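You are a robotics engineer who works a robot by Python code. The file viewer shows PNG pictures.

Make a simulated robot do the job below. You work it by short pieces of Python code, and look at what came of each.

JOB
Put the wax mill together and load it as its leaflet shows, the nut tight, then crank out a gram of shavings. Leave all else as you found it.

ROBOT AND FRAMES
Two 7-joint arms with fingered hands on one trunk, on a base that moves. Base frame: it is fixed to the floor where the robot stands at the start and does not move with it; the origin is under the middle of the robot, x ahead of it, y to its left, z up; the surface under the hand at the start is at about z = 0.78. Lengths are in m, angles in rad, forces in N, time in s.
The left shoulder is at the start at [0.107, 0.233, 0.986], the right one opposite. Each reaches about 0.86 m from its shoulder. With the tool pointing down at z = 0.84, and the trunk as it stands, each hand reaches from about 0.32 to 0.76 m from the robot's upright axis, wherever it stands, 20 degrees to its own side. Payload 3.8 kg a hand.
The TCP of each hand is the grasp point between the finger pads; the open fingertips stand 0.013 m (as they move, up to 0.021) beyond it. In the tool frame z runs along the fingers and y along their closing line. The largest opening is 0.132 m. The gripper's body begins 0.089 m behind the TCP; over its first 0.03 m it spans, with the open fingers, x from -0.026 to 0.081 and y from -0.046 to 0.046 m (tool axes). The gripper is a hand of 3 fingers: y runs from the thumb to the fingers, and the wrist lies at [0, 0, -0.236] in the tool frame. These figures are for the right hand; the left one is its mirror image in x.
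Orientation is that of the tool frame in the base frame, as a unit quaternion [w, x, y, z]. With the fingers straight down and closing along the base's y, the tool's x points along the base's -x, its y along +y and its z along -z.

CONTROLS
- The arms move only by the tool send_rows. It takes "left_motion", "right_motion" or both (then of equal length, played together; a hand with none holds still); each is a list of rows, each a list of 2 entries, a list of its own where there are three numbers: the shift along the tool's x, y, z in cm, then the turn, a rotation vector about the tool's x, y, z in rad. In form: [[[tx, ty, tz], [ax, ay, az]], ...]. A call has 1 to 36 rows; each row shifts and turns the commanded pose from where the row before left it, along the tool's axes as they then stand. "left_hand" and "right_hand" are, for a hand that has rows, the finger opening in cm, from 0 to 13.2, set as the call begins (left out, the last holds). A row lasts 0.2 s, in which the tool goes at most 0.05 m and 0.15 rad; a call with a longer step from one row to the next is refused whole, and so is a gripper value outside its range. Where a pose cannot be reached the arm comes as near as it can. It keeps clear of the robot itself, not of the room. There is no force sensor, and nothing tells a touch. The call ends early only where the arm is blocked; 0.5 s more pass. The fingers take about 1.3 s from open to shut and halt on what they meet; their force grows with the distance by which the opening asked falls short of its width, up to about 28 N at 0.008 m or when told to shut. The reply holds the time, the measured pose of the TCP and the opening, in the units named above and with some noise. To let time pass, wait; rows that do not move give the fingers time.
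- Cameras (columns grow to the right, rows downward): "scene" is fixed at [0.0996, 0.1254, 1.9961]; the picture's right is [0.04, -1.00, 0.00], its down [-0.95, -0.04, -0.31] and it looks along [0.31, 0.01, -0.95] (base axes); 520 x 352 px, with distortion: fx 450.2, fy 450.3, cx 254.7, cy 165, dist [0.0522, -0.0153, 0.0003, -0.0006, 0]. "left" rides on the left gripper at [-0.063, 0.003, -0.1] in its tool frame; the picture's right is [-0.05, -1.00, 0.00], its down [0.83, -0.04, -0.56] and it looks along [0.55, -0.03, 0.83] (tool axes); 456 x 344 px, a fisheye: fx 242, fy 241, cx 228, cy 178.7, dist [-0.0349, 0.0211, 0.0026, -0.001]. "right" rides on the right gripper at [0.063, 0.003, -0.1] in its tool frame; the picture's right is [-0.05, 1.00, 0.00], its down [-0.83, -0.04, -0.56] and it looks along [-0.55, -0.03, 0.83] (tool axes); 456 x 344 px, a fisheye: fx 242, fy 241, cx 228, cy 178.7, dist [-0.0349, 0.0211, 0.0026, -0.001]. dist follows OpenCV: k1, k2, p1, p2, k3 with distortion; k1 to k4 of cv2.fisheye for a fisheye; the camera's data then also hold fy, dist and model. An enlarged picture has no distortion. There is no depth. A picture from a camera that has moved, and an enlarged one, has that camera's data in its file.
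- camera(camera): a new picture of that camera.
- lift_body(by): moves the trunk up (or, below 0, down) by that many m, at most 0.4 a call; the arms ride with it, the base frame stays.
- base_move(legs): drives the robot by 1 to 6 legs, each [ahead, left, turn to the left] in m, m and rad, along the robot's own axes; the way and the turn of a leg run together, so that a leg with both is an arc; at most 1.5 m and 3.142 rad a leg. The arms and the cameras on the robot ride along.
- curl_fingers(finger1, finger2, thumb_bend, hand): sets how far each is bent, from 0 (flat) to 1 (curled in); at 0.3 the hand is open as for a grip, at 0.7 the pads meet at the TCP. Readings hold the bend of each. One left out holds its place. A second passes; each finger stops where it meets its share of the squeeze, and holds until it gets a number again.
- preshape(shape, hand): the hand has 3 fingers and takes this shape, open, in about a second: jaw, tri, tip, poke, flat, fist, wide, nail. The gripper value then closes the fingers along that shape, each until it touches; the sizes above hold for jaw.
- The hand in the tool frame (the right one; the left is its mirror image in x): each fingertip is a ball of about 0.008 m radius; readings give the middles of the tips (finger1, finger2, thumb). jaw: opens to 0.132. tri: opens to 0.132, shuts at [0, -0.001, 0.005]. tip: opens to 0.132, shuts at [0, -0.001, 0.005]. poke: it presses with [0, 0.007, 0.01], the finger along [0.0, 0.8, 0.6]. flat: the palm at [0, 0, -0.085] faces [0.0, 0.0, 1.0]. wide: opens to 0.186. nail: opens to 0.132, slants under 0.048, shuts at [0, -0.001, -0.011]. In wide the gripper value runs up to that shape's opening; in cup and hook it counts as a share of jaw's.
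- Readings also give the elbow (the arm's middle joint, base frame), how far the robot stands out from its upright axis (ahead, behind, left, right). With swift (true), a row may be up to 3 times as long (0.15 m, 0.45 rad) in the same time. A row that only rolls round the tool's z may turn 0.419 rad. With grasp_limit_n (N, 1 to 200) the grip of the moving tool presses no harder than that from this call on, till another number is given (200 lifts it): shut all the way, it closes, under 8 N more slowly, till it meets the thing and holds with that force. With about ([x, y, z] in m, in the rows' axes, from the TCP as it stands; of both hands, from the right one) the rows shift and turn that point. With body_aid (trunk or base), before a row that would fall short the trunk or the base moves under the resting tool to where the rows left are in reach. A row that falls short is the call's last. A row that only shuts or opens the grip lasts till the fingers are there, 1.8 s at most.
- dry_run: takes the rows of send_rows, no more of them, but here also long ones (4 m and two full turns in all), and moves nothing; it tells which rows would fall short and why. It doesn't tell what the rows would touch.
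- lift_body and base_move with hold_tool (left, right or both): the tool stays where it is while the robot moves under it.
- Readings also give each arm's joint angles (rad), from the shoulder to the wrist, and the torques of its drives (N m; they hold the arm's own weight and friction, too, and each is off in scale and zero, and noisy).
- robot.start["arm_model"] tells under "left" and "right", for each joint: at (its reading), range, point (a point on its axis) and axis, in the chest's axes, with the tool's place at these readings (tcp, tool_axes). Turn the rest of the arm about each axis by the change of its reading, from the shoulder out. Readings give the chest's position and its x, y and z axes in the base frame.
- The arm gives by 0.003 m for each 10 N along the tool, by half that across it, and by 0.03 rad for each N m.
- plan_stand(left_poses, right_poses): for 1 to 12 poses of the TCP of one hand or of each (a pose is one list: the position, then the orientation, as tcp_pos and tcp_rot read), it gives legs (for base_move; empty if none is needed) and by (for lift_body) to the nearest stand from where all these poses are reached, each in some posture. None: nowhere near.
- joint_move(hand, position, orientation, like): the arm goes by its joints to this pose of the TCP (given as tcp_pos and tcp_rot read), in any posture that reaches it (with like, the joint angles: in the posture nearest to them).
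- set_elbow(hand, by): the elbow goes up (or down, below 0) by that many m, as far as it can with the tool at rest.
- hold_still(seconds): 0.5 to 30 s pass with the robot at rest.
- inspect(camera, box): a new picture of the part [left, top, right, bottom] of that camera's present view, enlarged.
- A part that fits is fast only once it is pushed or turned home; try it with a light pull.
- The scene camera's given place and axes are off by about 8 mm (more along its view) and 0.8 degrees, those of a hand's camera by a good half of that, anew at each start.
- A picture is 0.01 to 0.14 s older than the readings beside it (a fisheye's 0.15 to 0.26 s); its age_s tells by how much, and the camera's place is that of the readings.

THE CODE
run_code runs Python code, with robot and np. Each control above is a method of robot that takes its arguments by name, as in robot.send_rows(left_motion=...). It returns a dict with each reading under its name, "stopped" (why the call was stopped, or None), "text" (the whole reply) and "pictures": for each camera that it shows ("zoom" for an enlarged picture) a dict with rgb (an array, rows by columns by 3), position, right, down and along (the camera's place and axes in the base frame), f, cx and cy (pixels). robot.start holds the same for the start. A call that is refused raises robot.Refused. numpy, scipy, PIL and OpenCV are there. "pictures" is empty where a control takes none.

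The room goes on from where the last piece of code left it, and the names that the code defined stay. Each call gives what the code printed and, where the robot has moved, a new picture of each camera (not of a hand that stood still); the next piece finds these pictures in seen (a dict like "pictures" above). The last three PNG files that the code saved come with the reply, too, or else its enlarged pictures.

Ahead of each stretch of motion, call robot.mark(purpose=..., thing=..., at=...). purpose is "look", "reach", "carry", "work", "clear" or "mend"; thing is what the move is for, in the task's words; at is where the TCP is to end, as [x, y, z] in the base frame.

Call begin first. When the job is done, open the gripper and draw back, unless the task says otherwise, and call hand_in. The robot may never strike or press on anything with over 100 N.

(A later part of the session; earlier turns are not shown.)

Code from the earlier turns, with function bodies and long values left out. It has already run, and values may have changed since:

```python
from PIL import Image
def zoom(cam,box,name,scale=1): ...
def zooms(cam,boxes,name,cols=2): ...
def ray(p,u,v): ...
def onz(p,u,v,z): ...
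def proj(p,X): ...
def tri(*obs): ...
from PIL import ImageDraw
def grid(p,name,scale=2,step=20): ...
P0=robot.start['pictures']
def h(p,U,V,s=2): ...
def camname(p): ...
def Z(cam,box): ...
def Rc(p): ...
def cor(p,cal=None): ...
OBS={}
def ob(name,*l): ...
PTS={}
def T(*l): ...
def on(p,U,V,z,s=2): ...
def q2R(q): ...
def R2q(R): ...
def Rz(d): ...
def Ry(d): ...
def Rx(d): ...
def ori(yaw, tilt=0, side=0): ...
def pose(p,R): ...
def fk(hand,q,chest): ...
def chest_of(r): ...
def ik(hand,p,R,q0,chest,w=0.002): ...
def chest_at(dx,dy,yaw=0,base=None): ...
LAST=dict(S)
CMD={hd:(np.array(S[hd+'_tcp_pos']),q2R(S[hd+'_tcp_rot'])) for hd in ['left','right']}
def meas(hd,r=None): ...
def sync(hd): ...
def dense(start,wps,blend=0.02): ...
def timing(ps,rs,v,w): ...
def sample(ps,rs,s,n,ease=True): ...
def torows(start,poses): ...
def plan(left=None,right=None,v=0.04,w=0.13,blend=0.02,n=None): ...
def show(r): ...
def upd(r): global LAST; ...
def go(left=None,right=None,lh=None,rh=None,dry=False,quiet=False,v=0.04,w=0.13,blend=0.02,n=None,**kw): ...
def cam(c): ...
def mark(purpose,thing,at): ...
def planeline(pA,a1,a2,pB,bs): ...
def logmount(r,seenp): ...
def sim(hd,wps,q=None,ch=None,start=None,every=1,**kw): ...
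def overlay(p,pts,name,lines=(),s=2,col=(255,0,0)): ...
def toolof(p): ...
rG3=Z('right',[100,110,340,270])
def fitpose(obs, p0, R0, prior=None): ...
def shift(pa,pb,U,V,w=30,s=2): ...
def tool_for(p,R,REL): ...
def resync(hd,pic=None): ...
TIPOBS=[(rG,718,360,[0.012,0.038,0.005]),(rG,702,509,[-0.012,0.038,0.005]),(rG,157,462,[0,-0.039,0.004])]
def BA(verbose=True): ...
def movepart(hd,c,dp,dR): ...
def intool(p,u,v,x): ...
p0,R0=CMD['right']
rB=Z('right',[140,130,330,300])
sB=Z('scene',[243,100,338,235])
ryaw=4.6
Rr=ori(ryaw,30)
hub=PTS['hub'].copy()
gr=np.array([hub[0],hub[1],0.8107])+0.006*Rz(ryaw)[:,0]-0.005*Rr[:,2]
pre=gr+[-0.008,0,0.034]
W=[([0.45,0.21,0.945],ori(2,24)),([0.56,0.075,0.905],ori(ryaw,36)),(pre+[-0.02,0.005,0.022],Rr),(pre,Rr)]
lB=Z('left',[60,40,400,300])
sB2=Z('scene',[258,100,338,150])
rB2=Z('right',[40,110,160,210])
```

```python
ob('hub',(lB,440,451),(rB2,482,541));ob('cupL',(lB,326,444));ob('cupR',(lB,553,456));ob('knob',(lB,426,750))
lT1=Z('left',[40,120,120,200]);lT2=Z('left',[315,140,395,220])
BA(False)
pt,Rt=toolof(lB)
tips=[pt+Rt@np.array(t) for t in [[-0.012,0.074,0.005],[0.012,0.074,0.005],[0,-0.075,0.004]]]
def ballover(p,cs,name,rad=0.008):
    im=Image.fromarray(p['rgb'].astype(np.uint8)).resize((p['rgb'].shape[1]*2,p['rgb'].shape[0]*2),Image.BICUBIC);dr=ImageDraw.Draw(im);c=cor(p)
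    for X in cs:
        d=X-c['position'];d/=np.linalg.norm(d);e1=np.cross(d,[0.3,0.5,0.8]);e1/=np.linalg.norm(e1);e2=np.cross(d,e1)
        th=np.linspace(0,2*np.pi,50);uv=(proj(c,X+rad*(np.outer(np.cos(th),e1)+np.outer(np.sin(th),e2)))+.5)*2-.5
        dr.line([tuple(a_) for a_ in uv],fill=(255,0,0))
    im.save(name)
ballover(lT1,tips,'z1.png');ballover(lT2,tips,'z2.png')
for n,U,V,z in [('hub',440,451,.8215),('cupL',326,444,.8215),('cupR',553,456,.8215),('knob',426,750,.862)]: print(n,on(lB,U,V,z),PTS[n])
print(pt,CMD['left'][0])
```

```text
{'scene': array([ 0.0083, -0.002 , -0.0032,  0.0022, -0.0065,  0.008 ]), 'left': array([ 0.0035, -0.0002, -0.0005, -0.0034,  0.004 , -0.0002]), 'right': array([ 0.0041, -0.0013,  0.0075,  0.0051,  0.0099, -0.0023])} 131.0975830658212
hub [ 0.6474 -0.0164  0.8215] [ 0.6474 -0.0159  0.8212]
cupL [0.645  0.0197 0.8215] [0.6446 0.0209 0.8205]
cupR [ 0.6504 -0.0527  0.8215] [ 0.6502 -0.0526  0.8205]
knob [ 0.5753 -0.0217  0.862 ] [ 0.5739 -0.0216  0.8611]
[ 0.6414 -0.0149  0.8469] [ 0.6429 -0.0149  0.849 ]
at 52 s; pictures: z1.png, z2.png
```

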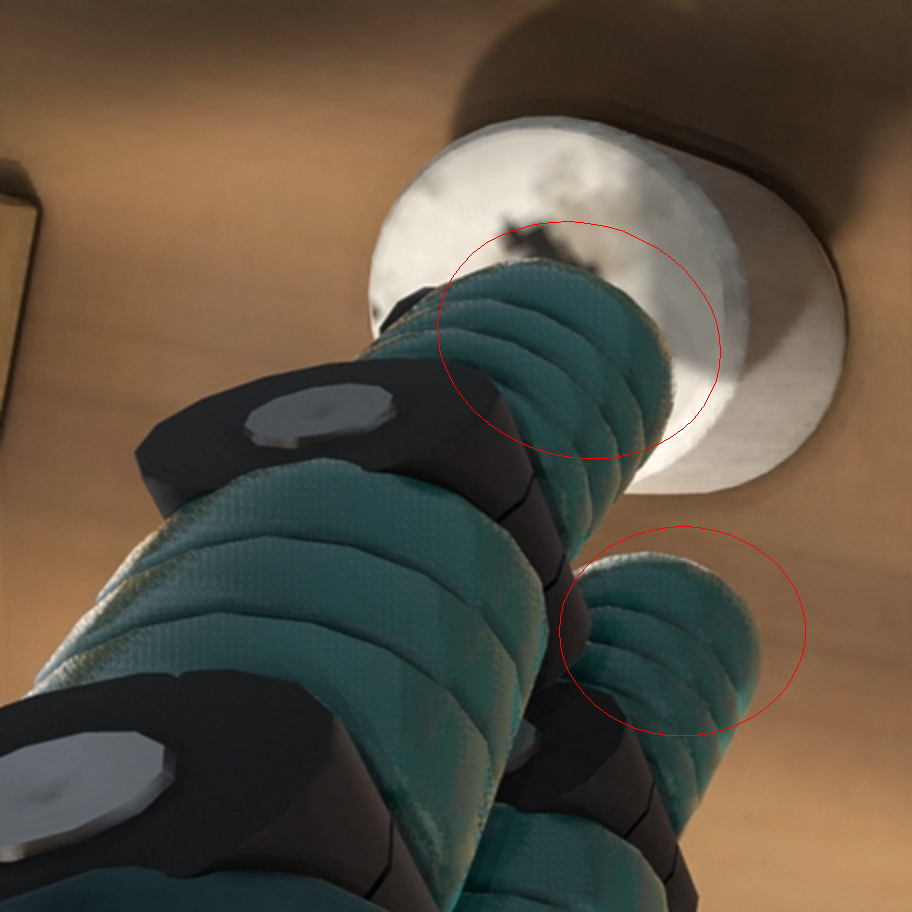

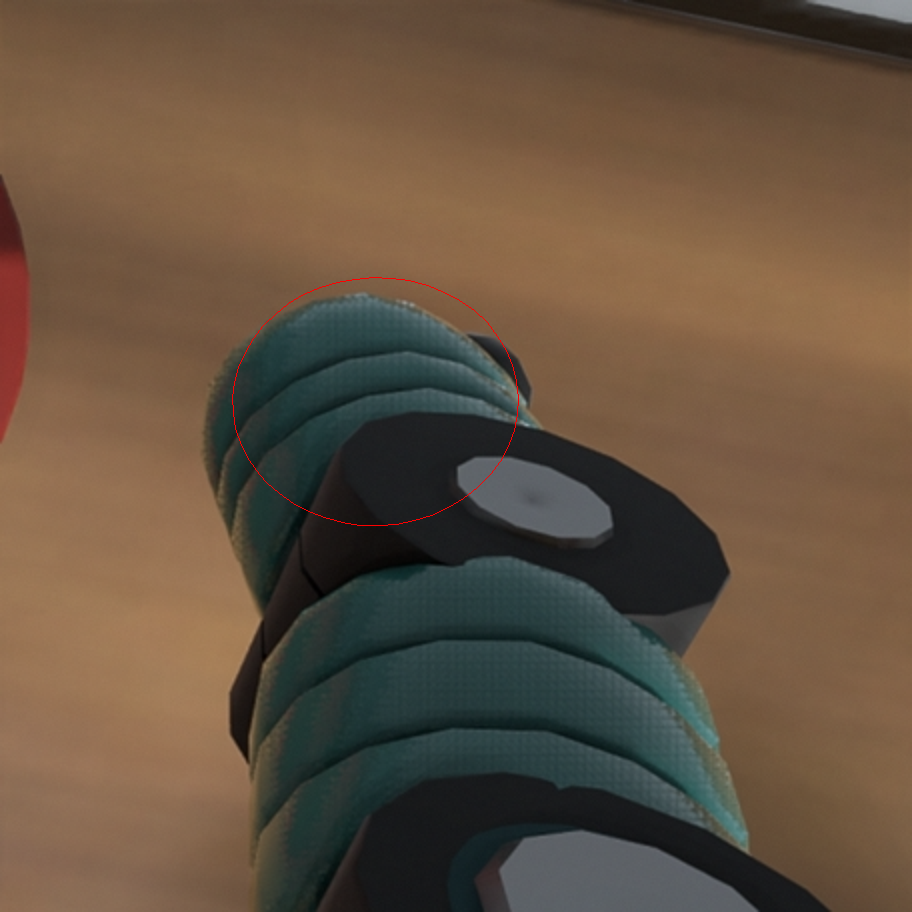

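```python
TIPOBS+=[(lT1,535,376,[-0.012,0.074,0.005]),(lT1,638,657,[0.012,0.074,0.005]),(lT2,346,419,[0,-0.075,0.004])]
BA(False)
tips=[pt+Rt@np.array(t) for t in [[-0.012,0.074,0.005],[0.012,0.074,0.005],[0,-0.075,0.004]]]
print(proj(cor(lT1),np.array(tips[:2]))*2,proj(cor(lT2),tips[2])*2)
for n,U,V,z in [('hub',440,451,.8212),('cupL',326,444,.8212),('cupR',553,456,.8212),('knob',426,750,.862)]: print(n,on(lB,U,V,z),PTS[n])
print(LAST['left_fingertips'])
```

```text
{'scene': array([ 0.0087, -0.0019, -0.0014,  0.0024, -0.0059,  0.0083]), 'left': array([ 0.0049, -0.0014,  0.0002, -0.0037,  0.0052,  0.0007]), 'right': array([ 0.0037, -0.0011,  0.008 ,  0.0066,  0.0088, -0.0024])} 141.63760426081234
[[554.2656 357.0072]
 [659.9676 646.9293]] [[353.3926 417.7744]]
hub [ 0.6487 -0.0178  0.8212] [ 0.6478 -0.0168  0.8206]
cupL [0.6463 0.0182 0.8212] [0.645  0.0199 0.8198]
cupR [ 0.6517 -0.054   0.8212] [ 0.6505 -0.0536  0.8198]
knob [ 0.5771 -0.0229  0.862 ] [ 0.5743 -0.0226  0.8604]
[[-0.0125, 0.0739, 0.0042], [0.0118, 0.0744, 0.0061], [0.0001, -0.0748, 0.0039]]
at 52 s; pictures: none, as the robot has not moved
```

```python
resync('left',lB)
hub=np.array([0.648,-0.018,0.821])
gr=np.array([hub[0],hub[1],0.8100])+0.006*Rz(ryaw)[:,0]-0.005*Rr[:,2]
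mark('reach','rotor',gr)
r=go([(gr+[-0.003,0,0.018],Rr),(gr,Rr)],None,v=0.012,blend=0.006,quiet=True)
lB1=Z('left',[40,40,420,330]);grid(lB1,'z1.png')
r=go([(gr,Rr)],None,lh=0);print(r['left_fingertips'],r['left_bend'])
mark('carry','rotor',[0.437,0.048,0.889])
r=go([(gr+[-0.003,0,0.02],Rr)],None,v=0.008);print(r['left_fingertips'],r['left_bend'])
lB2=Z('left',[40,40,420,330]);grid(lB2,'z2.png')
rB3=Z('right',[40,110,160,210]);grid(rB3,'z3.png')
```

```text
left pos [ 0.6516 -0.0166  0.8136] err mm [ 0.1  1.1 -0.7] rot err deg [-0.3  -0.06  0.07] grip 0.1158 q [ 1.96  0.44 -1.42  1.06 -2.05  1.22 -0.33] elb [0.36 0.21 1.06]
right pos [ 0.3828 -0.123   0.9113] err mm [-2.2  2.  -3.7] rot err deg [ 0.5  -0.68 -0.33] grip 0.0604 q [ 1.78  1.58 -1.23  2.33  1.73 -0.83 -1.63] elb [ 0.19 -0.51  1.13]
t 54.6 stopped None
[[-0.0122, 0.0603, 0.0067], [0.0119, 0.0683, 0.005], [0.0002, -0.0703, 0.0044]] [0.38, 0.34, 0.34]
left pos [ 0.6489 -0.0172  0.836 ] err mm [0.4 0.5 1.7] rot err deg [-0.3  -0.06  0.07] grip 0.023 q [ 1.98  0.46 -1.41  1.09 -2.03  1.26 -0.33] elb [0.36 0.22 1.07]
right pos [ 0.3827 -0.123   0.9114] err mm [-2.3  2.  -3.6] rot err deg [ 0.5  -0.68 -0.33] grip 0.0604 q [ 1.78  1.58 -1.23  2.33  1.73 -0.83 -1.63] elb [ 0.19 -0.51  1.13]
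t 55.7 stopped None
[[-0.0118, 0.0062, -0.0017], [0.0122, 0.0105, -0.0015], [0.0005, -0.0044, -0.0056]] [0.73, 0.71, 0.66]
at 56 s; pictures: scene, left, z1.png, z2.png, z3.png
```

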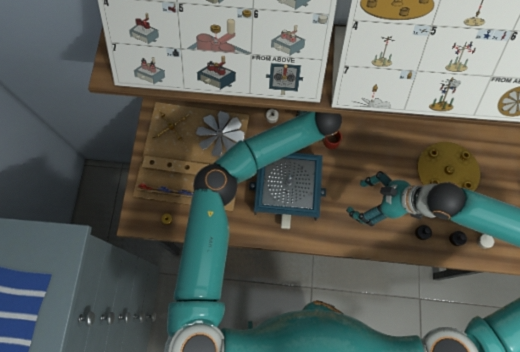

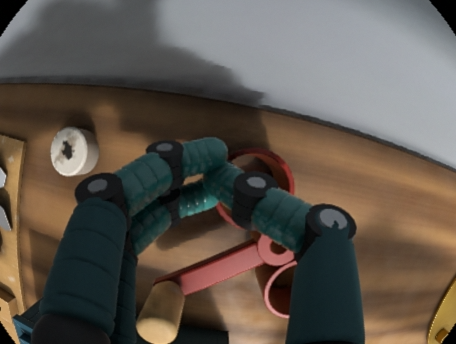

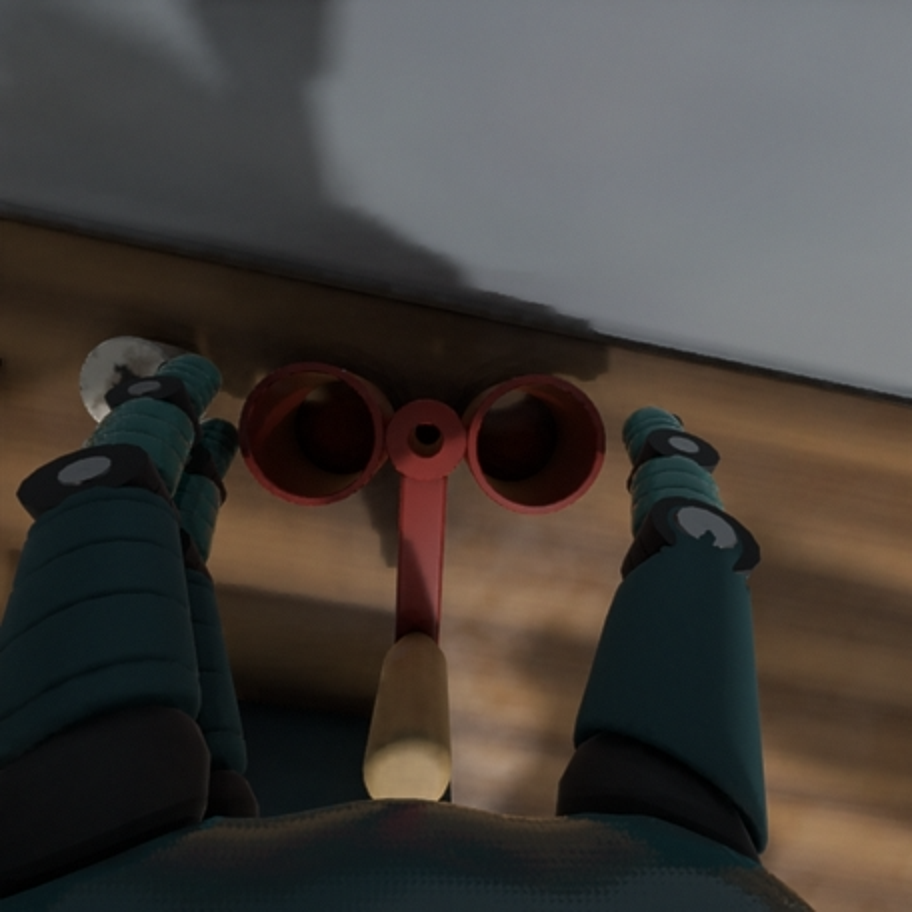

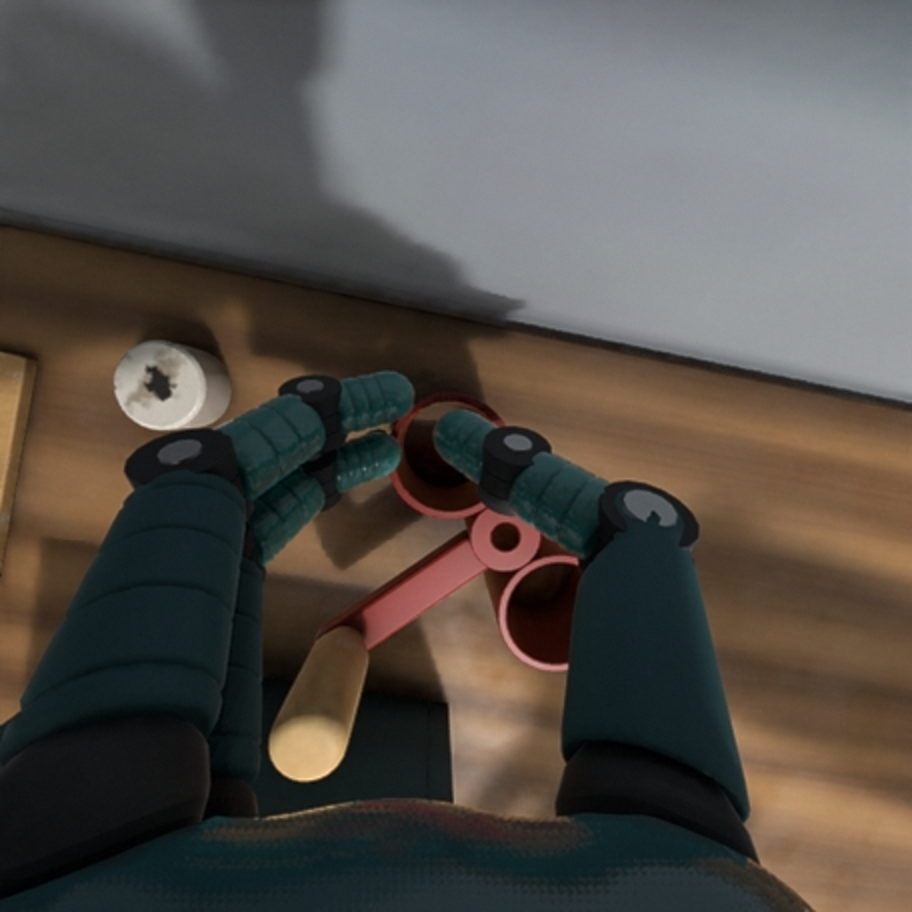

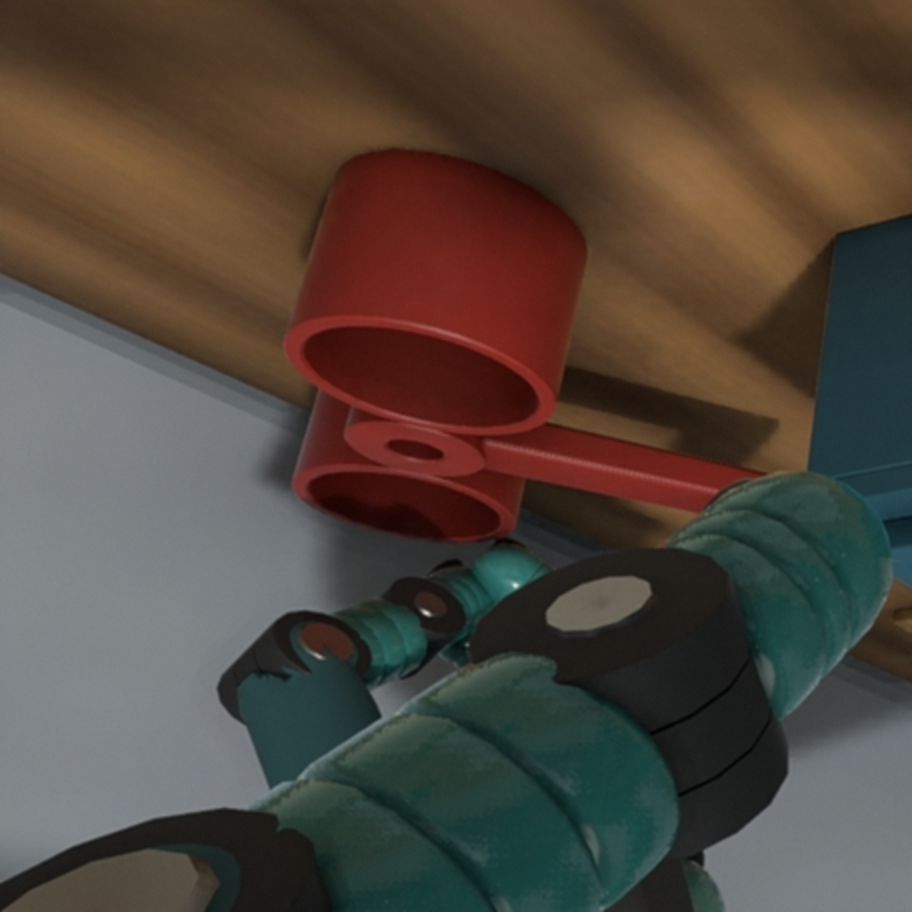

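```python
lB3=Z('left',[190,130,340,330]);grid(lB3,'z1.png')
print('hub',T((lB2,505,538),(rB3,414,448)))
print('hub',on(lB2,505,538,.821),'knob',on(lB2,308,745,.862),'cupA',on(lB2,451,455,.821),on(rB3,405,503,.821),'cupB',on(rB3,421,376,.821),'hub',on(rB3,414,448,.821))
```

```text
hub (array([ 0.613 , -0.0533,  0.8193]), [0.005, 0.005])
hub [ 0.611  -0.0486  0.821 ] knob [0.5631 0.0061 0.862 ] cupA [ 0.6398 -0.0243  0.821 ] [ 0.6429 -0.0406  0.821 ] cupB [ 0.5807 -0.0799  0.821 ] hub [ 0.6124 -0.0594  0.821 ]
at 56 s; pictures: z1.png
```

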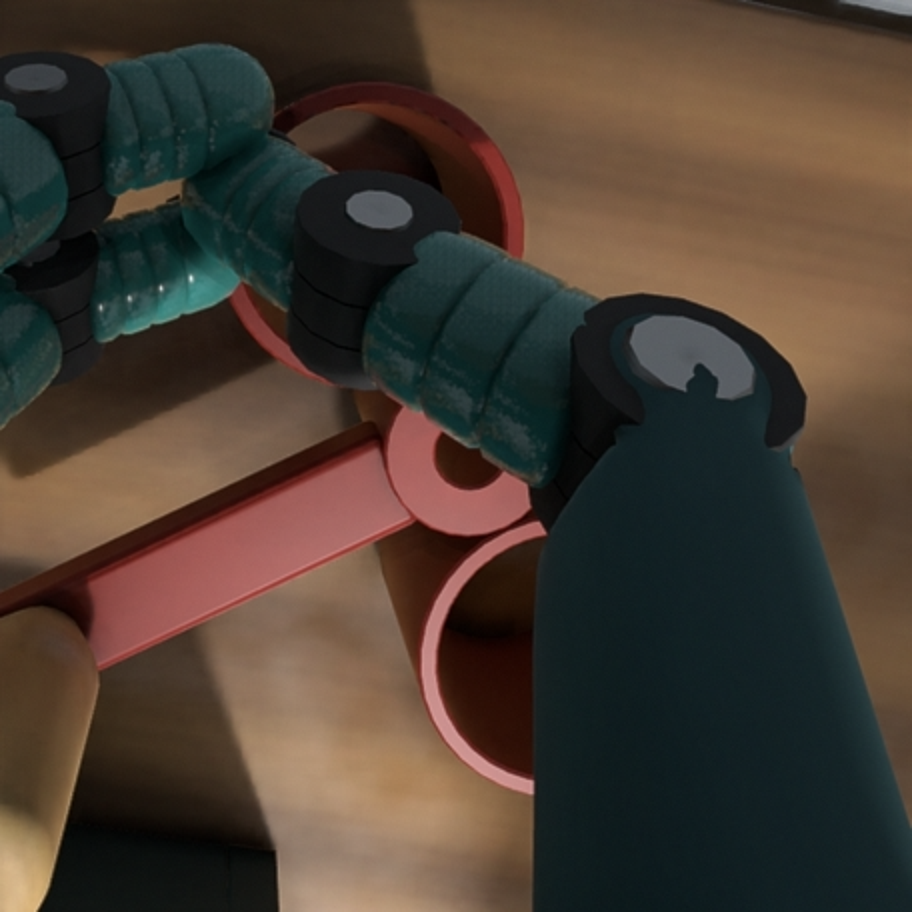

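```python
lB4=Z('left',[110,120,350,344]);grid(lB4,'z1.png')
rB4=Z('right',[30,100,170,220]);grid(rB4,'z2.png')
sB4=Z('scene',[270,100,370,170]);grid(sB4,'z3.png')
```

```text
at 56 s; pictures: z1.png, z2.png, z3.png
```

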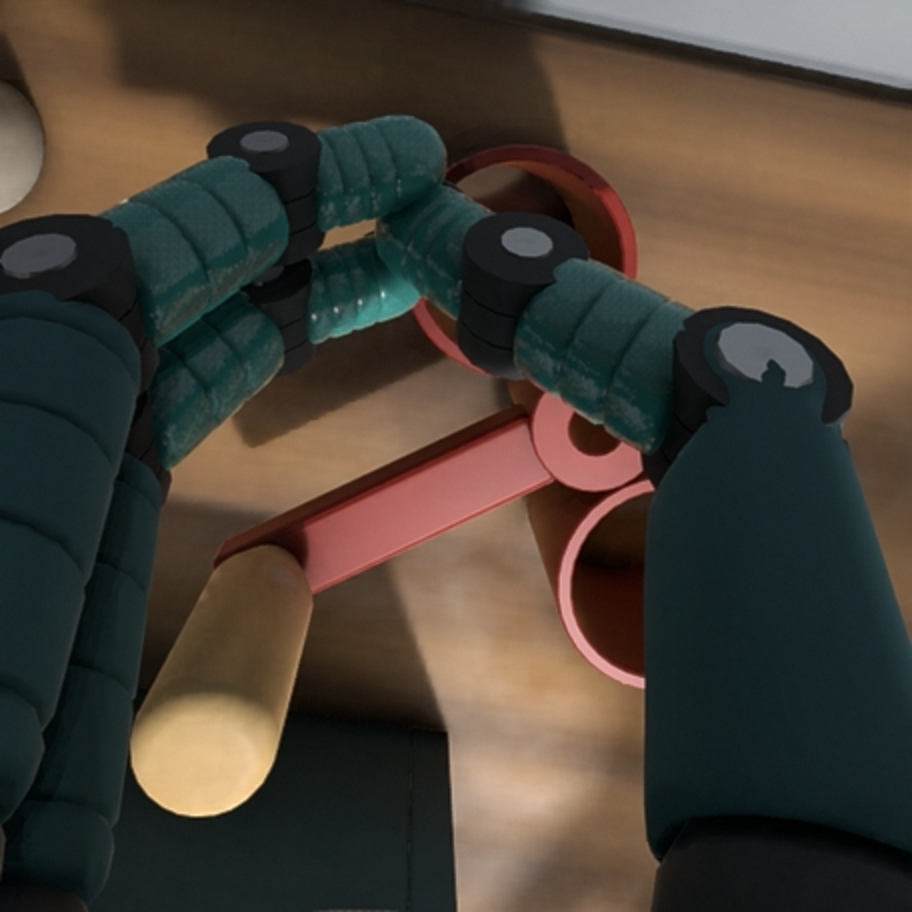

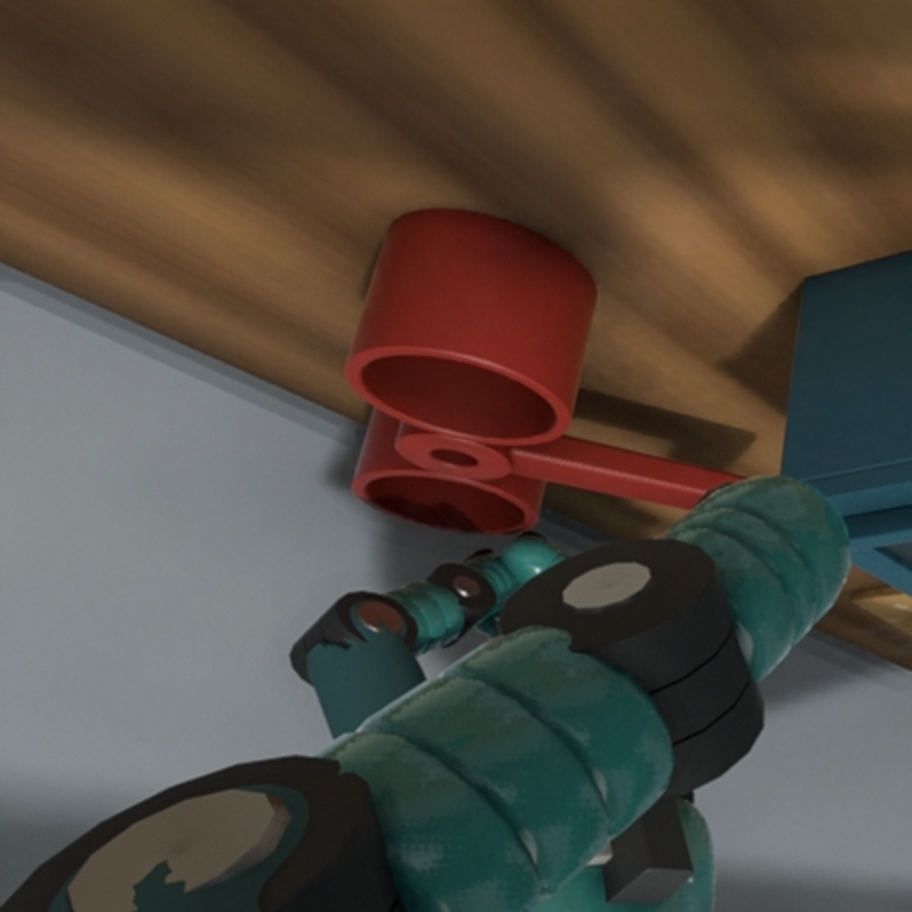

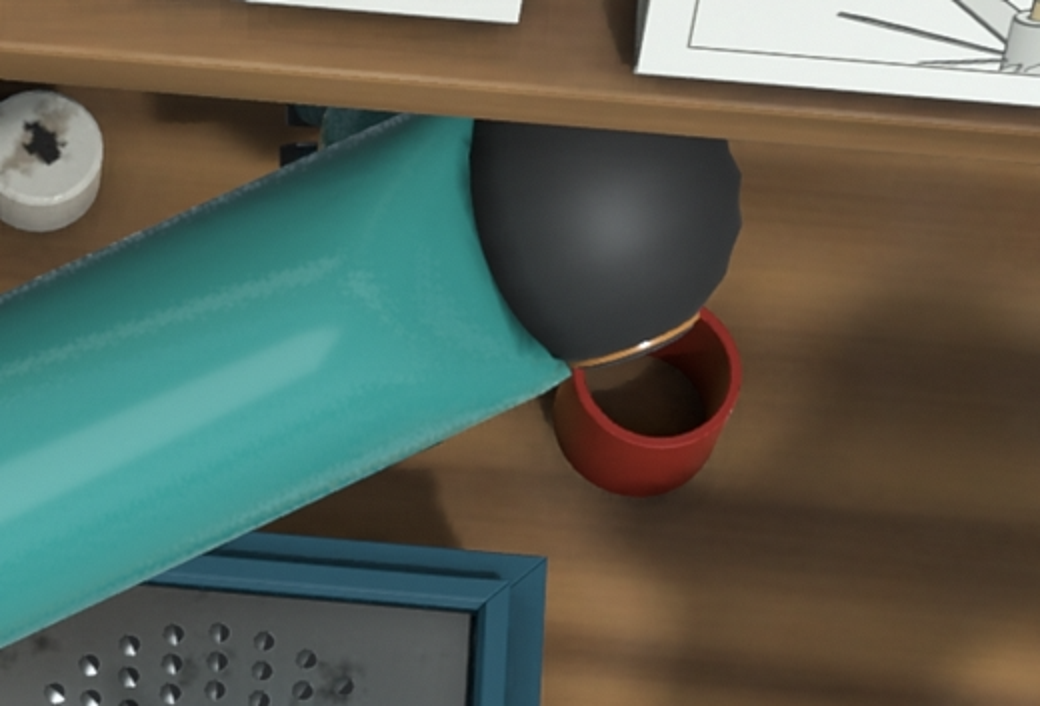

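```python
print('hub',T((lB4,597,430),(rB4,455,456)),on(lB4,597,430,.821),'knob',on(lB4,203,755,.862))
print('cupB',T((rB4,461,395),(sB4,657,367)),on(sB4,657,367,.821),'cupA',on(lB4,524,262,.821),on(rB4,447,500,.821))
hub=on(lB4,597,430,.821);kn=on(lB4,203,755,.862);print(np.degrees(np.arctan2(*(kn-hub)[[1,0]])),np.linalg.norm((kn-hub)[:2]))
cB=on(sB4,657,367,.821);print(np.degrees(np.arctan2(*(hub-cB)[[1,0]])),np.linalg.norm((cB-hub)[:2]))
```

```text
hub (array([ 0.6115, -0.0583,  0.8209]), [0.001, 0.001]) [ 0.6111 -0.0574  0.821 ] knob [0.5719 0.0045 0.862 ]
cupB (array([ 0.5822, -0.0789,  0.8198]), [0.0003, 0.0003]) [ 0.5819 -0.0789  0.821 ] cupA [ 0.6432 -0.0381  0.821 ] [ 0.6413 -0.0413  0.821 ]
122.28220754657356 0.07329380173294049
36.41516677414549 0.03621306526696337
at 56 s; pictures: none, as the robot has not moved
```

```python
ryaw=34;Rr=ori(ryaw,15);cB=np.array([0.5817,-0.0787,0.807])
gr=cB-0.005*Rr[:,2]-0.001*Rr[:,1]
resync('left',lB4)
mark('mend','rotor',gr)
pre=gr+[0,0,0.034]
W=[([0.62,-0.045,0.848],ori(18,24)),(pre,Rr)]
sim('left',W+[(gr,Rr)],every=2)
r=go(W,None,v=0.03,quiet=True)
r=go([(pre-[0,0,0.004],Rr)],None,lh=7.2,n=3);print(r['left_fingertips'])
lB5=Z('left',[70,20,390,300]);grid(lB5,'z1.png')
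rB5=Z('right',[30,100,170,220]);grid(rB5,'z2.png')
```

```text
[ 0.643 -0.022  0.838] 0.0 [ 2.    0.44 -1.4   1.06 -2.01  1.3  -0.29] elb [0.36 0.21 1.07] wr [ 0.53 -0.04  1.05] shelf 0.103
   [ 0.617 -0.047  0.847] 0.0 [ 2.05  0.31 -1.37  0.91 -1.94  1.44 -0.16] elb [0.35 0.16 1.08] wr [ 0.53 -0.08  1.06] shelf 0.084
   [ 0.59  -0.072  0.846] 0.0 [ 2.07  0.19 -1.32  0.75 -1.87  1.53 -0.04] elb [0.34 0.13 1.08] wr [ 0.53 -0.11  1.07] shelf 0.076
   [ 0.581 -0.08   0.812] 0.0 [ 2.03  0.13 -1.32  0.66 -1.87  1.5  -0.  ] elb [0.34 0.11 1.06] wr [ 0.53 -0.11  1.04] shelf 0.108
left pos [ 0.581  -0.0809  0.8401] err mm [-0.2 -0.6 -1.7] rot err deg [ 0.19 -0.2  -0.2 ] grip 0.0707 q [ 2.07  0.14 -1.31  0.67 -1.85  1.54 -0.01] elb [0.34 0.11 1.08]
right pos [ 0.3828 -0.1231  0.9113] err mm [-2.2  1.9 -3.7] rot err deg [ 0.5  -0.68 -0.33] grip 0.0604 q [ 1.78  1.58 -1.23  2.33  1.73 -0.83 -1.63] elb [ 0.19 -0.51  1.13]
t 59.1 stopped None
[[-0.0117, 0.0434, 0.0049], [0.0121, 0.0436, 0.0048], [0.0002, -0.0434, 0.0038]]
at 59 s; pictures: scene, left, z1.png, z2.png
```

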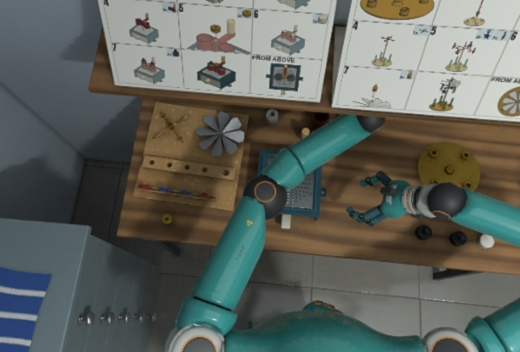

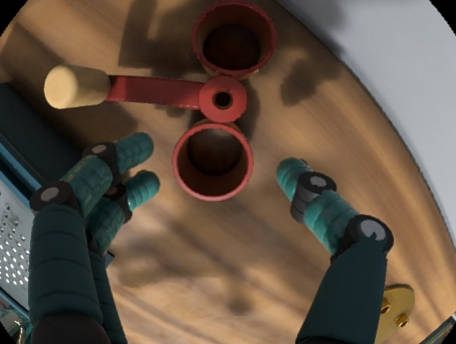

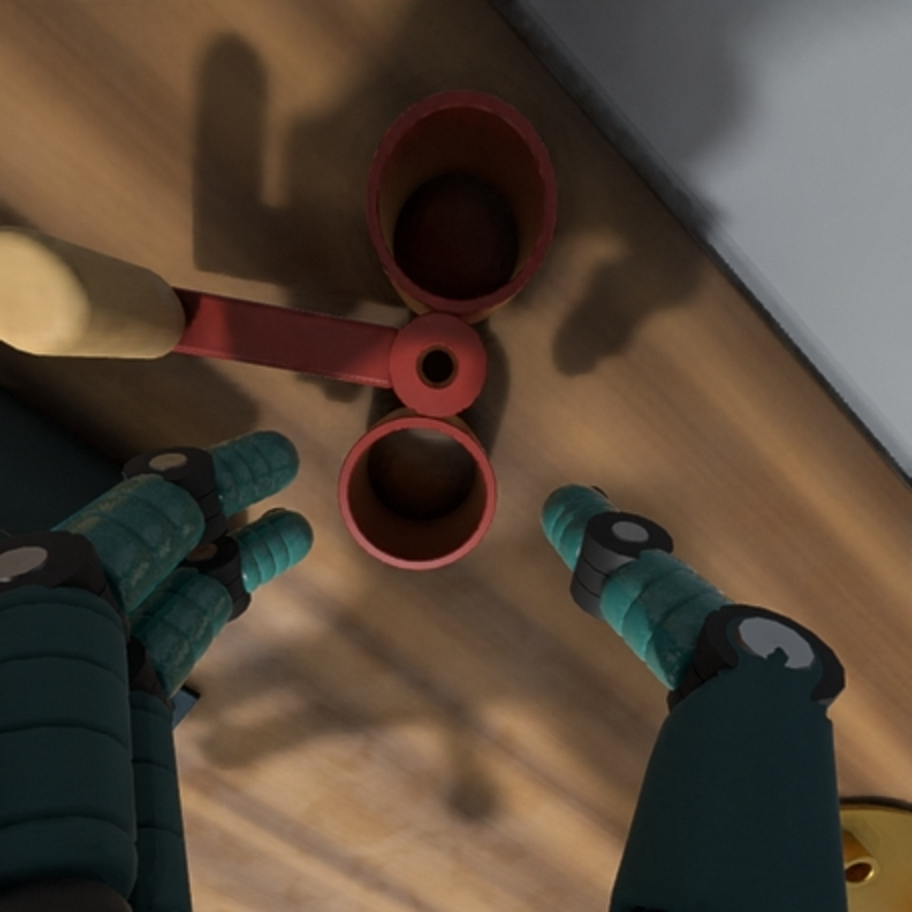

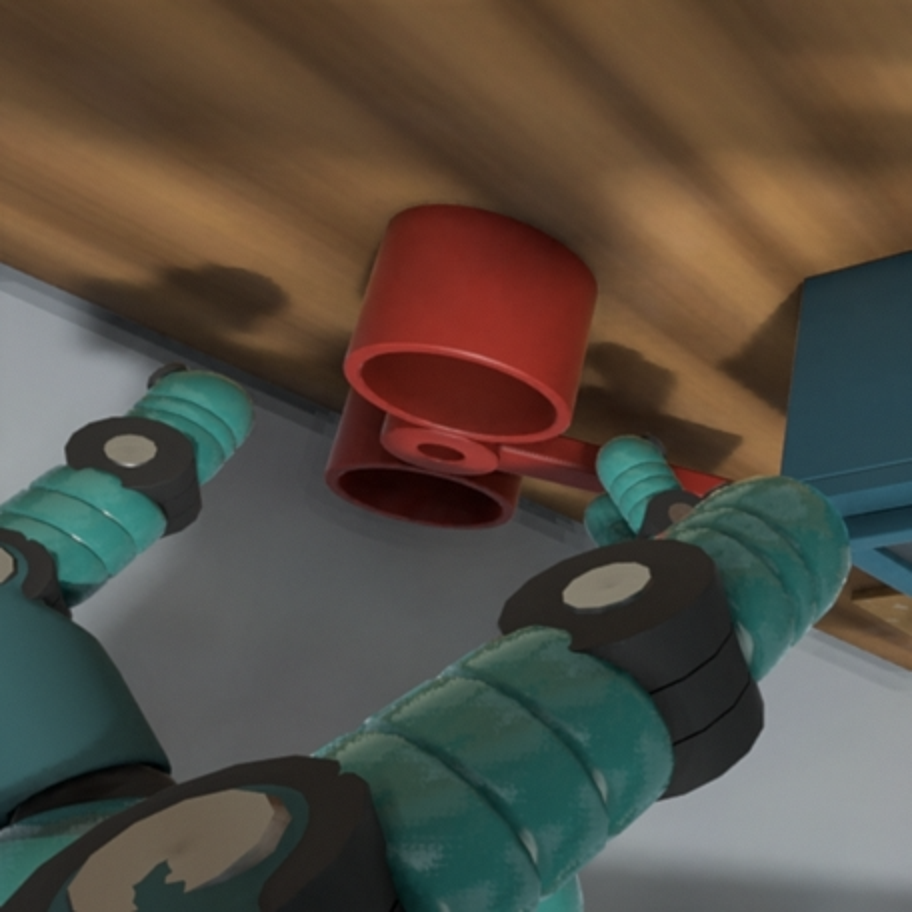

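```python
hub=on(lB5,438,366,.821);cB=on(lB5,418,491,.821);cA=on(lB5,461,205,.821);print(hub,cB,cA,T((lB5,418,491),(rB5,460,392)),T((lB5,438,366),(rB5,440,452)))
ryaw=np.degrees(np.arctan2(*(cA-cB)[[1,0]]));print(ryaw)
resync('left',lB5)
Rr=ori(ryaw+2,15);gr=np.array([cB[0],cB[1],0.807])-0.005*Rr[:,2]-0.0015*Rr[:,1]
print(gr,CMD['left'][0])
r=go([(gr+[0,0,0.014],Rr),(gr,Rr)],None,v=0.012,blend=0.006,quiet=True)
r=go([(gr,Rr)],None,lh=0,grasp_limit_n=20);print(r['left_fingertips'],r['left_bend'])
lB6=Z('left',[30,0,370,280]);grid(lB6,'z1.png')
```

```text
[ 0.6129 -0.0637  0.821 ] [ 0.5812 -0.0796  0.821 ] [ 0.6464 -0.0461  0.821 ] (array([ 0.5809, -0.0798,  0.8197]), [0.0, 0.0]) (array([ 0.6126, -0.0634,  0.8214]), [0.0004, 0.0004])
27.21774239445425
[ 0.5808 -0.0816  0.8118] [ 0.582  -0.0826  0.8419]
left pos [ 0.5795 -0.0801  0.8113] err mm [-1.3  1.5 -0.5] rot err deg [-0.    0.26  0.47] grip 0.0379 q [ 2.02  0.16 -1.33  0.71 -1.86  1.5  -0.05] elb [0.34 0.12 1.06]
right pos [ 0.3828 -0.1231  0.9113] err mm [-2.2  1.9 -3.7] rot err deg [ 0.5  -0.68 -0.33] grip 0.0604 q [ 1.78  1.58 -1.23  2.33  1.73 -0.83 -1.63] elb [ 0.19 -0.51  1.13]
t 61.8 stopped None
[[-0.0125, 0.0284, 0.005], [0.0123, 0.0289, 0.0055], [-0.0003, -0.0285, 0.0037]] [0.58, 0.58, 0.59]
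at 62 s; pictures: scene, left, z1.png
```

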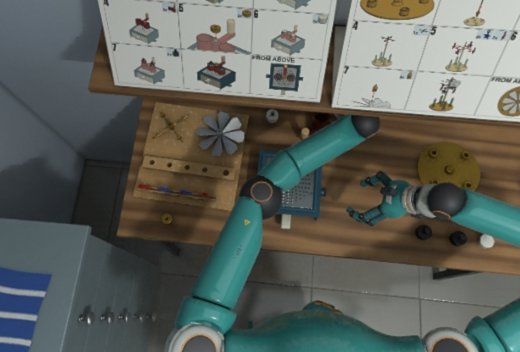

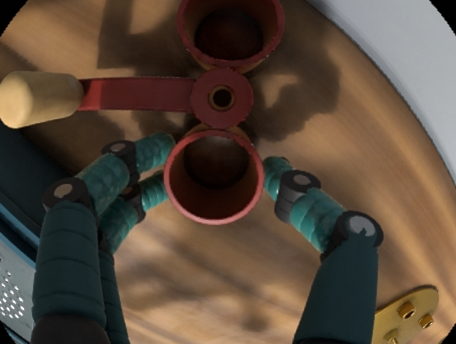

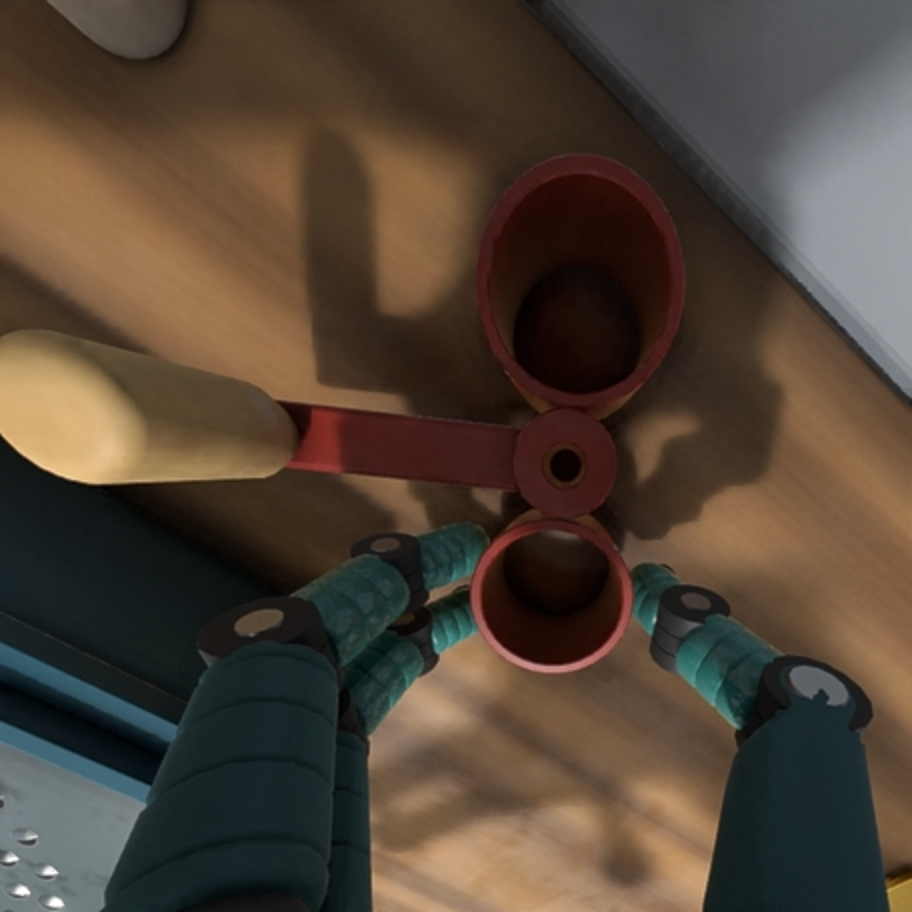

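```python
mark('carry','rotor',[0.397,0.048,0.889])
hub=on(lB6,565,462,.821);cA=on(lB6,580,280,.821);cB=on(lB6,552,594,.821);ryaw=np.degrees(np.arctan2(*(cA-cB)[[1,0]]))
pt,Rt=toolof(lB6);RELR=(Rt.T@(hub-pt),Rt.T@Rz(ryaw));print(hub,ryaw,RELR[0])
p0,R0=CMD['left']
r=go([(p0+[-0.002,0,0.025],R0)],None,v=0.009);print(r['left_fingertips'],r['left_bend'])
lB7=Z('left',[30,0,370,280]);grid(lB7,'z1.png')
rB7=Z('right',[30,100,170,220]);grid(rB7,'z2.png')
```

```text
[ 0.6132 -0.0627  0.821 ] 26.596287205792418 [-0.038  -0.0008  0.0025]
left pos [ 0.5774 -0.0799  0.836 ] err mm [-1.4  1.7 -0.8] rot err deg [0.09 0.41 0.38] grip 0.0379 q [ 2.06  0.18 -1.32  0.74 -1.84  1.53 -0.04] elb [0.34 0.12 1.08]
right pos [ 0.3828 -0.1231  0.9113] err mm [-2.2  1.9 -3.7] rot err deg [ 0.5  -0.68 -0.33] grip 0.0604 q [ 1.78  1.58 -1.23  2.33  1.73 -0.83 -1.63] elb [ 0.19 -0.51  1.13]
t 62.9 stopped None
[[-0.012, 0.0271, 0.0052], [0.0109, 0.028, 0.0048], [0.0001, -0.0267, 0.0045]] [0.58, 0.58, 0.59]
at 63 s; pictures: scene, left, z1.png, z2.png
```

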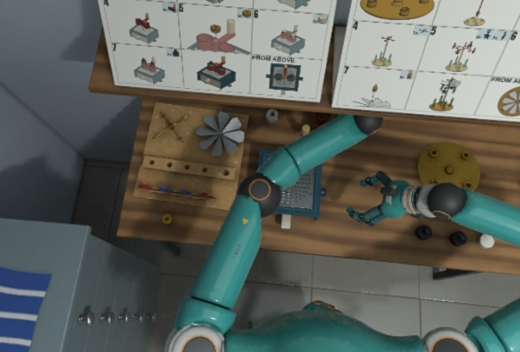

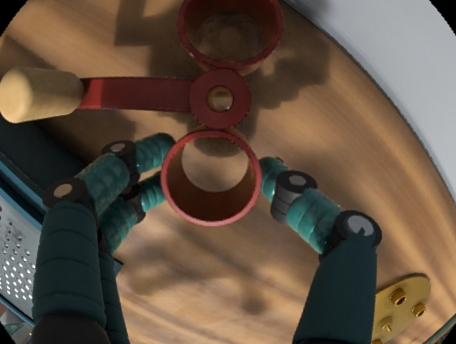

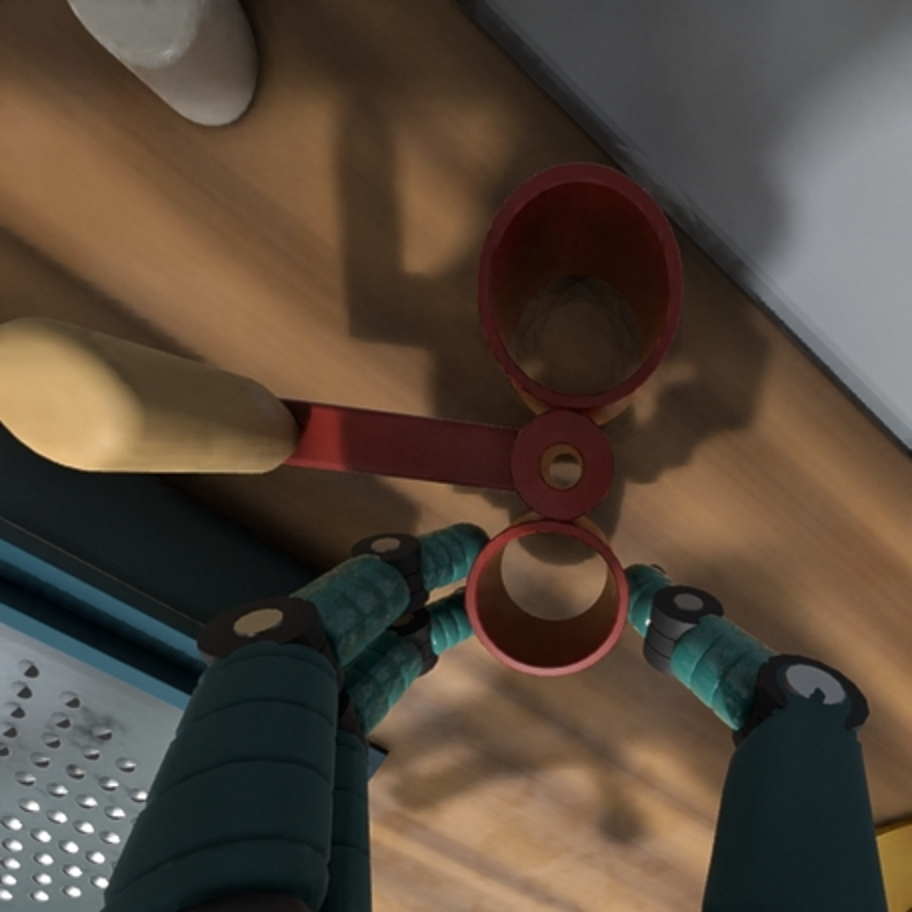

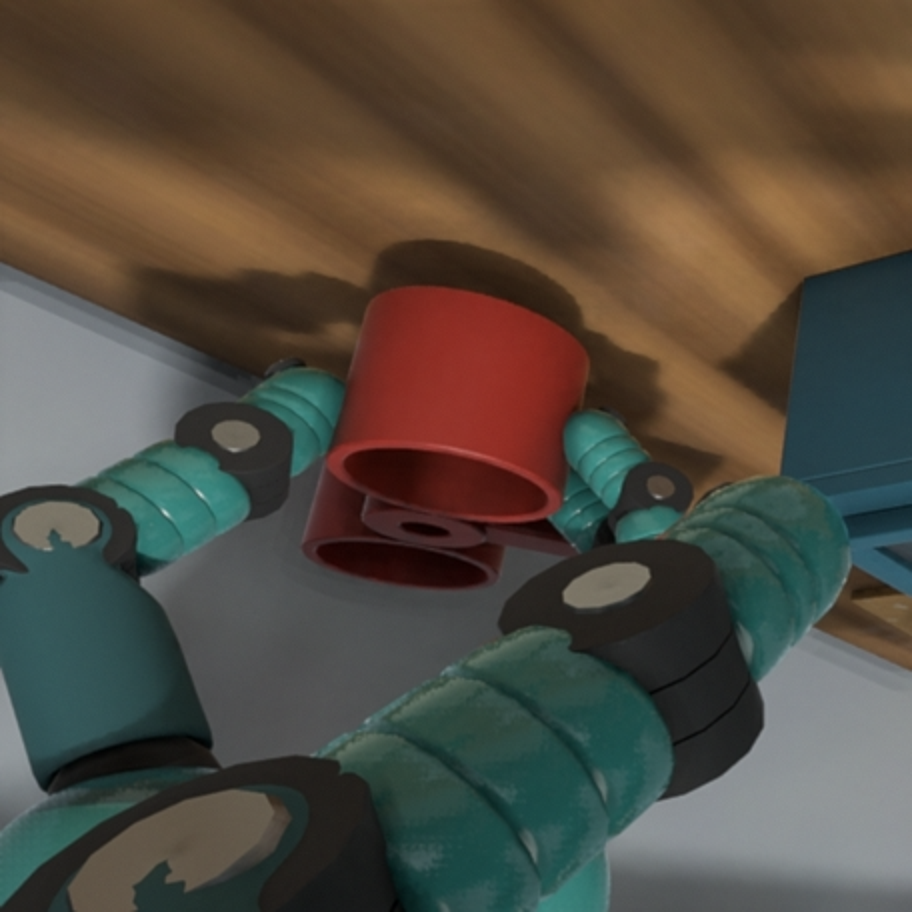

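```python
resync('left',lB7)
SH=np.array([0.4343,0.048,0.912])
def rp(p,yaw,pitch): return tool_for(p,Rz(yaw)@Ry(-pitch),RELR)
W=[rp([0.603,-0.058,0.872],25,8),rp([0.57,-0.04,0.912],20,14),rp([0.515,0.0,0.952],12,12),rp([0.46,0.036,0.974],3,4),rp([SH[0],SH[1],0.966],0,0)]
sim('left',W,v=0.03,w=0.1)
r=go(W,None,v=0.03,w=0.1,dry=True)
```

```text
[ 0.576 -0.078  0.845] 0.0 [ 2.07  0.22 -1.33  0.85 -1.87  1.55  0.01] elb [0.34 0.13 1.08] wr [ 0.51 -0.11  1.07] shelf 0.078
   [ 0.567 -0.072  0.862] 0.0 [ 2.08  0.28 -1.36  1.04 -1.92  1.58  0.11] elb [0.35 0.15 1.09] wr [ 0.49 -0.11  1.08] shelf 0.069
   [ 0.55  -0.061  0.883] 0.0 [ 2.1   0.37 -1.37  1.26 -1.95  1.62  0.2 ] elb [0.36 0.18 1.1 ] wr [ 0.45 -0.1   1.09] shelf 0.069
   [ 0.531 -0.048  0.9  ] 0.0 [ 2.11  0.46 -1.36  1.44 -1.95  1.65  0.24] elb [0.36 0.2  1.11] wr [ 0.43 -0.09  1.11] shelf 0.081
   [ 0.511 -0.032  0.915] 0.0 [ 2.12  0.54 -1.33  1.58 -1.92  1.68  0.25] elb [0.36 0.23 1.12] wr [ 0.41 -0.07  1.12] shelf 0.094
   [ 0.492 -0.017  0.929] 0.0 [ 2.12  0.61 -1.3   1.71 -1.88  1.7   0.25] elb [0.36 0.25 1.13] wr [ 0.39 -0.05  1.14] shelf 0.112
   [ 0.471 -0.001  0.942] 0.0 [ 2.12  0.69 -1.27  1.82 -1.82  1.72  0.23] elb [0.35 0.27 1.14] wr [ 0.37 -0.02  1.16] shelf 0.128
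   [0.449 0.015 0.952] 0.0 [ 2.12  0.76 -1.22  1.9  -1.75  1.72  0.19] elb [0.35 0.3  1.14] wr [ 0.36 -0.    1.17] shelf 0.142
   [0.426 0.031 0.961] 0.0 [ 2.11  0.83 -1.17  1.98 -1.66  1.73  0.14] elb [0.34 0.32 1.15] wr [0.35 0.02 1.18] shelf 0.154
   [0.407 0.042 0.961] 0.0 [ 2.09  0.87 -1.14  2.03 -1.6   1.73  0.12] elb [0.34 0.33 1.15] wr [0.34 0.04 1.19] shelf 0.163
   [0.397 0.047 0.959] 0.0 [ 2.08  0.89 -1.13  2.06 -1.57  1.73  0.11] elb [0.34 0.34 1.14] wr [0.34 0.04 1.19] shelf 0.168
11 rows every row is in reach
left fingertips at the last pose, as now bent (base frame): [[0.408, 0.075, 0.956], [0.384, 0.075, 0.949], [0.399, 0.02, 0.953]]
at 63 s; pictures: scene
```

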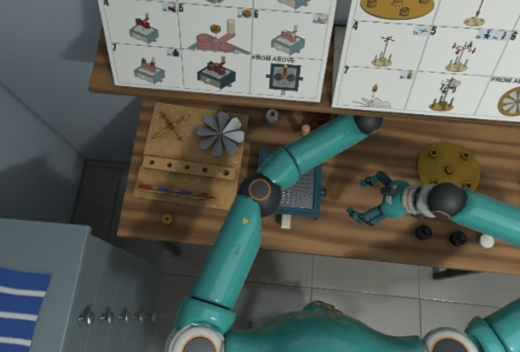

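```python
r=go(W,None,v=0.03,w=0.1);print(r['left_fingertips'])
lC=Z('left',[175,50,270,145]);grid(lC,'z1.png')
rC1=Z('right',[180,190,300,300]);grid(rC1,'z2.png')
lC2=Z('left',[30,0,370,280]);grid(lC2,'z3.png')
```

```text
left pos [0.3956 0.0479 0.9571] err mm [-1.3  1.  -1.6] rot err deg [-0.42 -0.28 -0.12] grip 0.0379 q [ 2.08  0.89 -1.13  2.07 -1.58  1.72  0.12] elb [0.33 0.34 1.15]
right pos [ 0.3829 -0.1231  0.9113] err mm [-2.1  1.9 -3.7] rot err deg [ 0.31 -0.42 -0.27] grip 0.0604 q [ 1.78  1.58 -1.23  2.32  1.74 -0.84 -1.63] elb [ 0.19 -0.51  1.14]
t 65.6 stopped None
[[-0.012, 0.0271, 0.0052], [0.0109, 0.028, 0.0048], [0.0001, -0.0267, 0.0045]]
at 66 s; pictures: scene, left, z1.png, z2.png, z3.png
```

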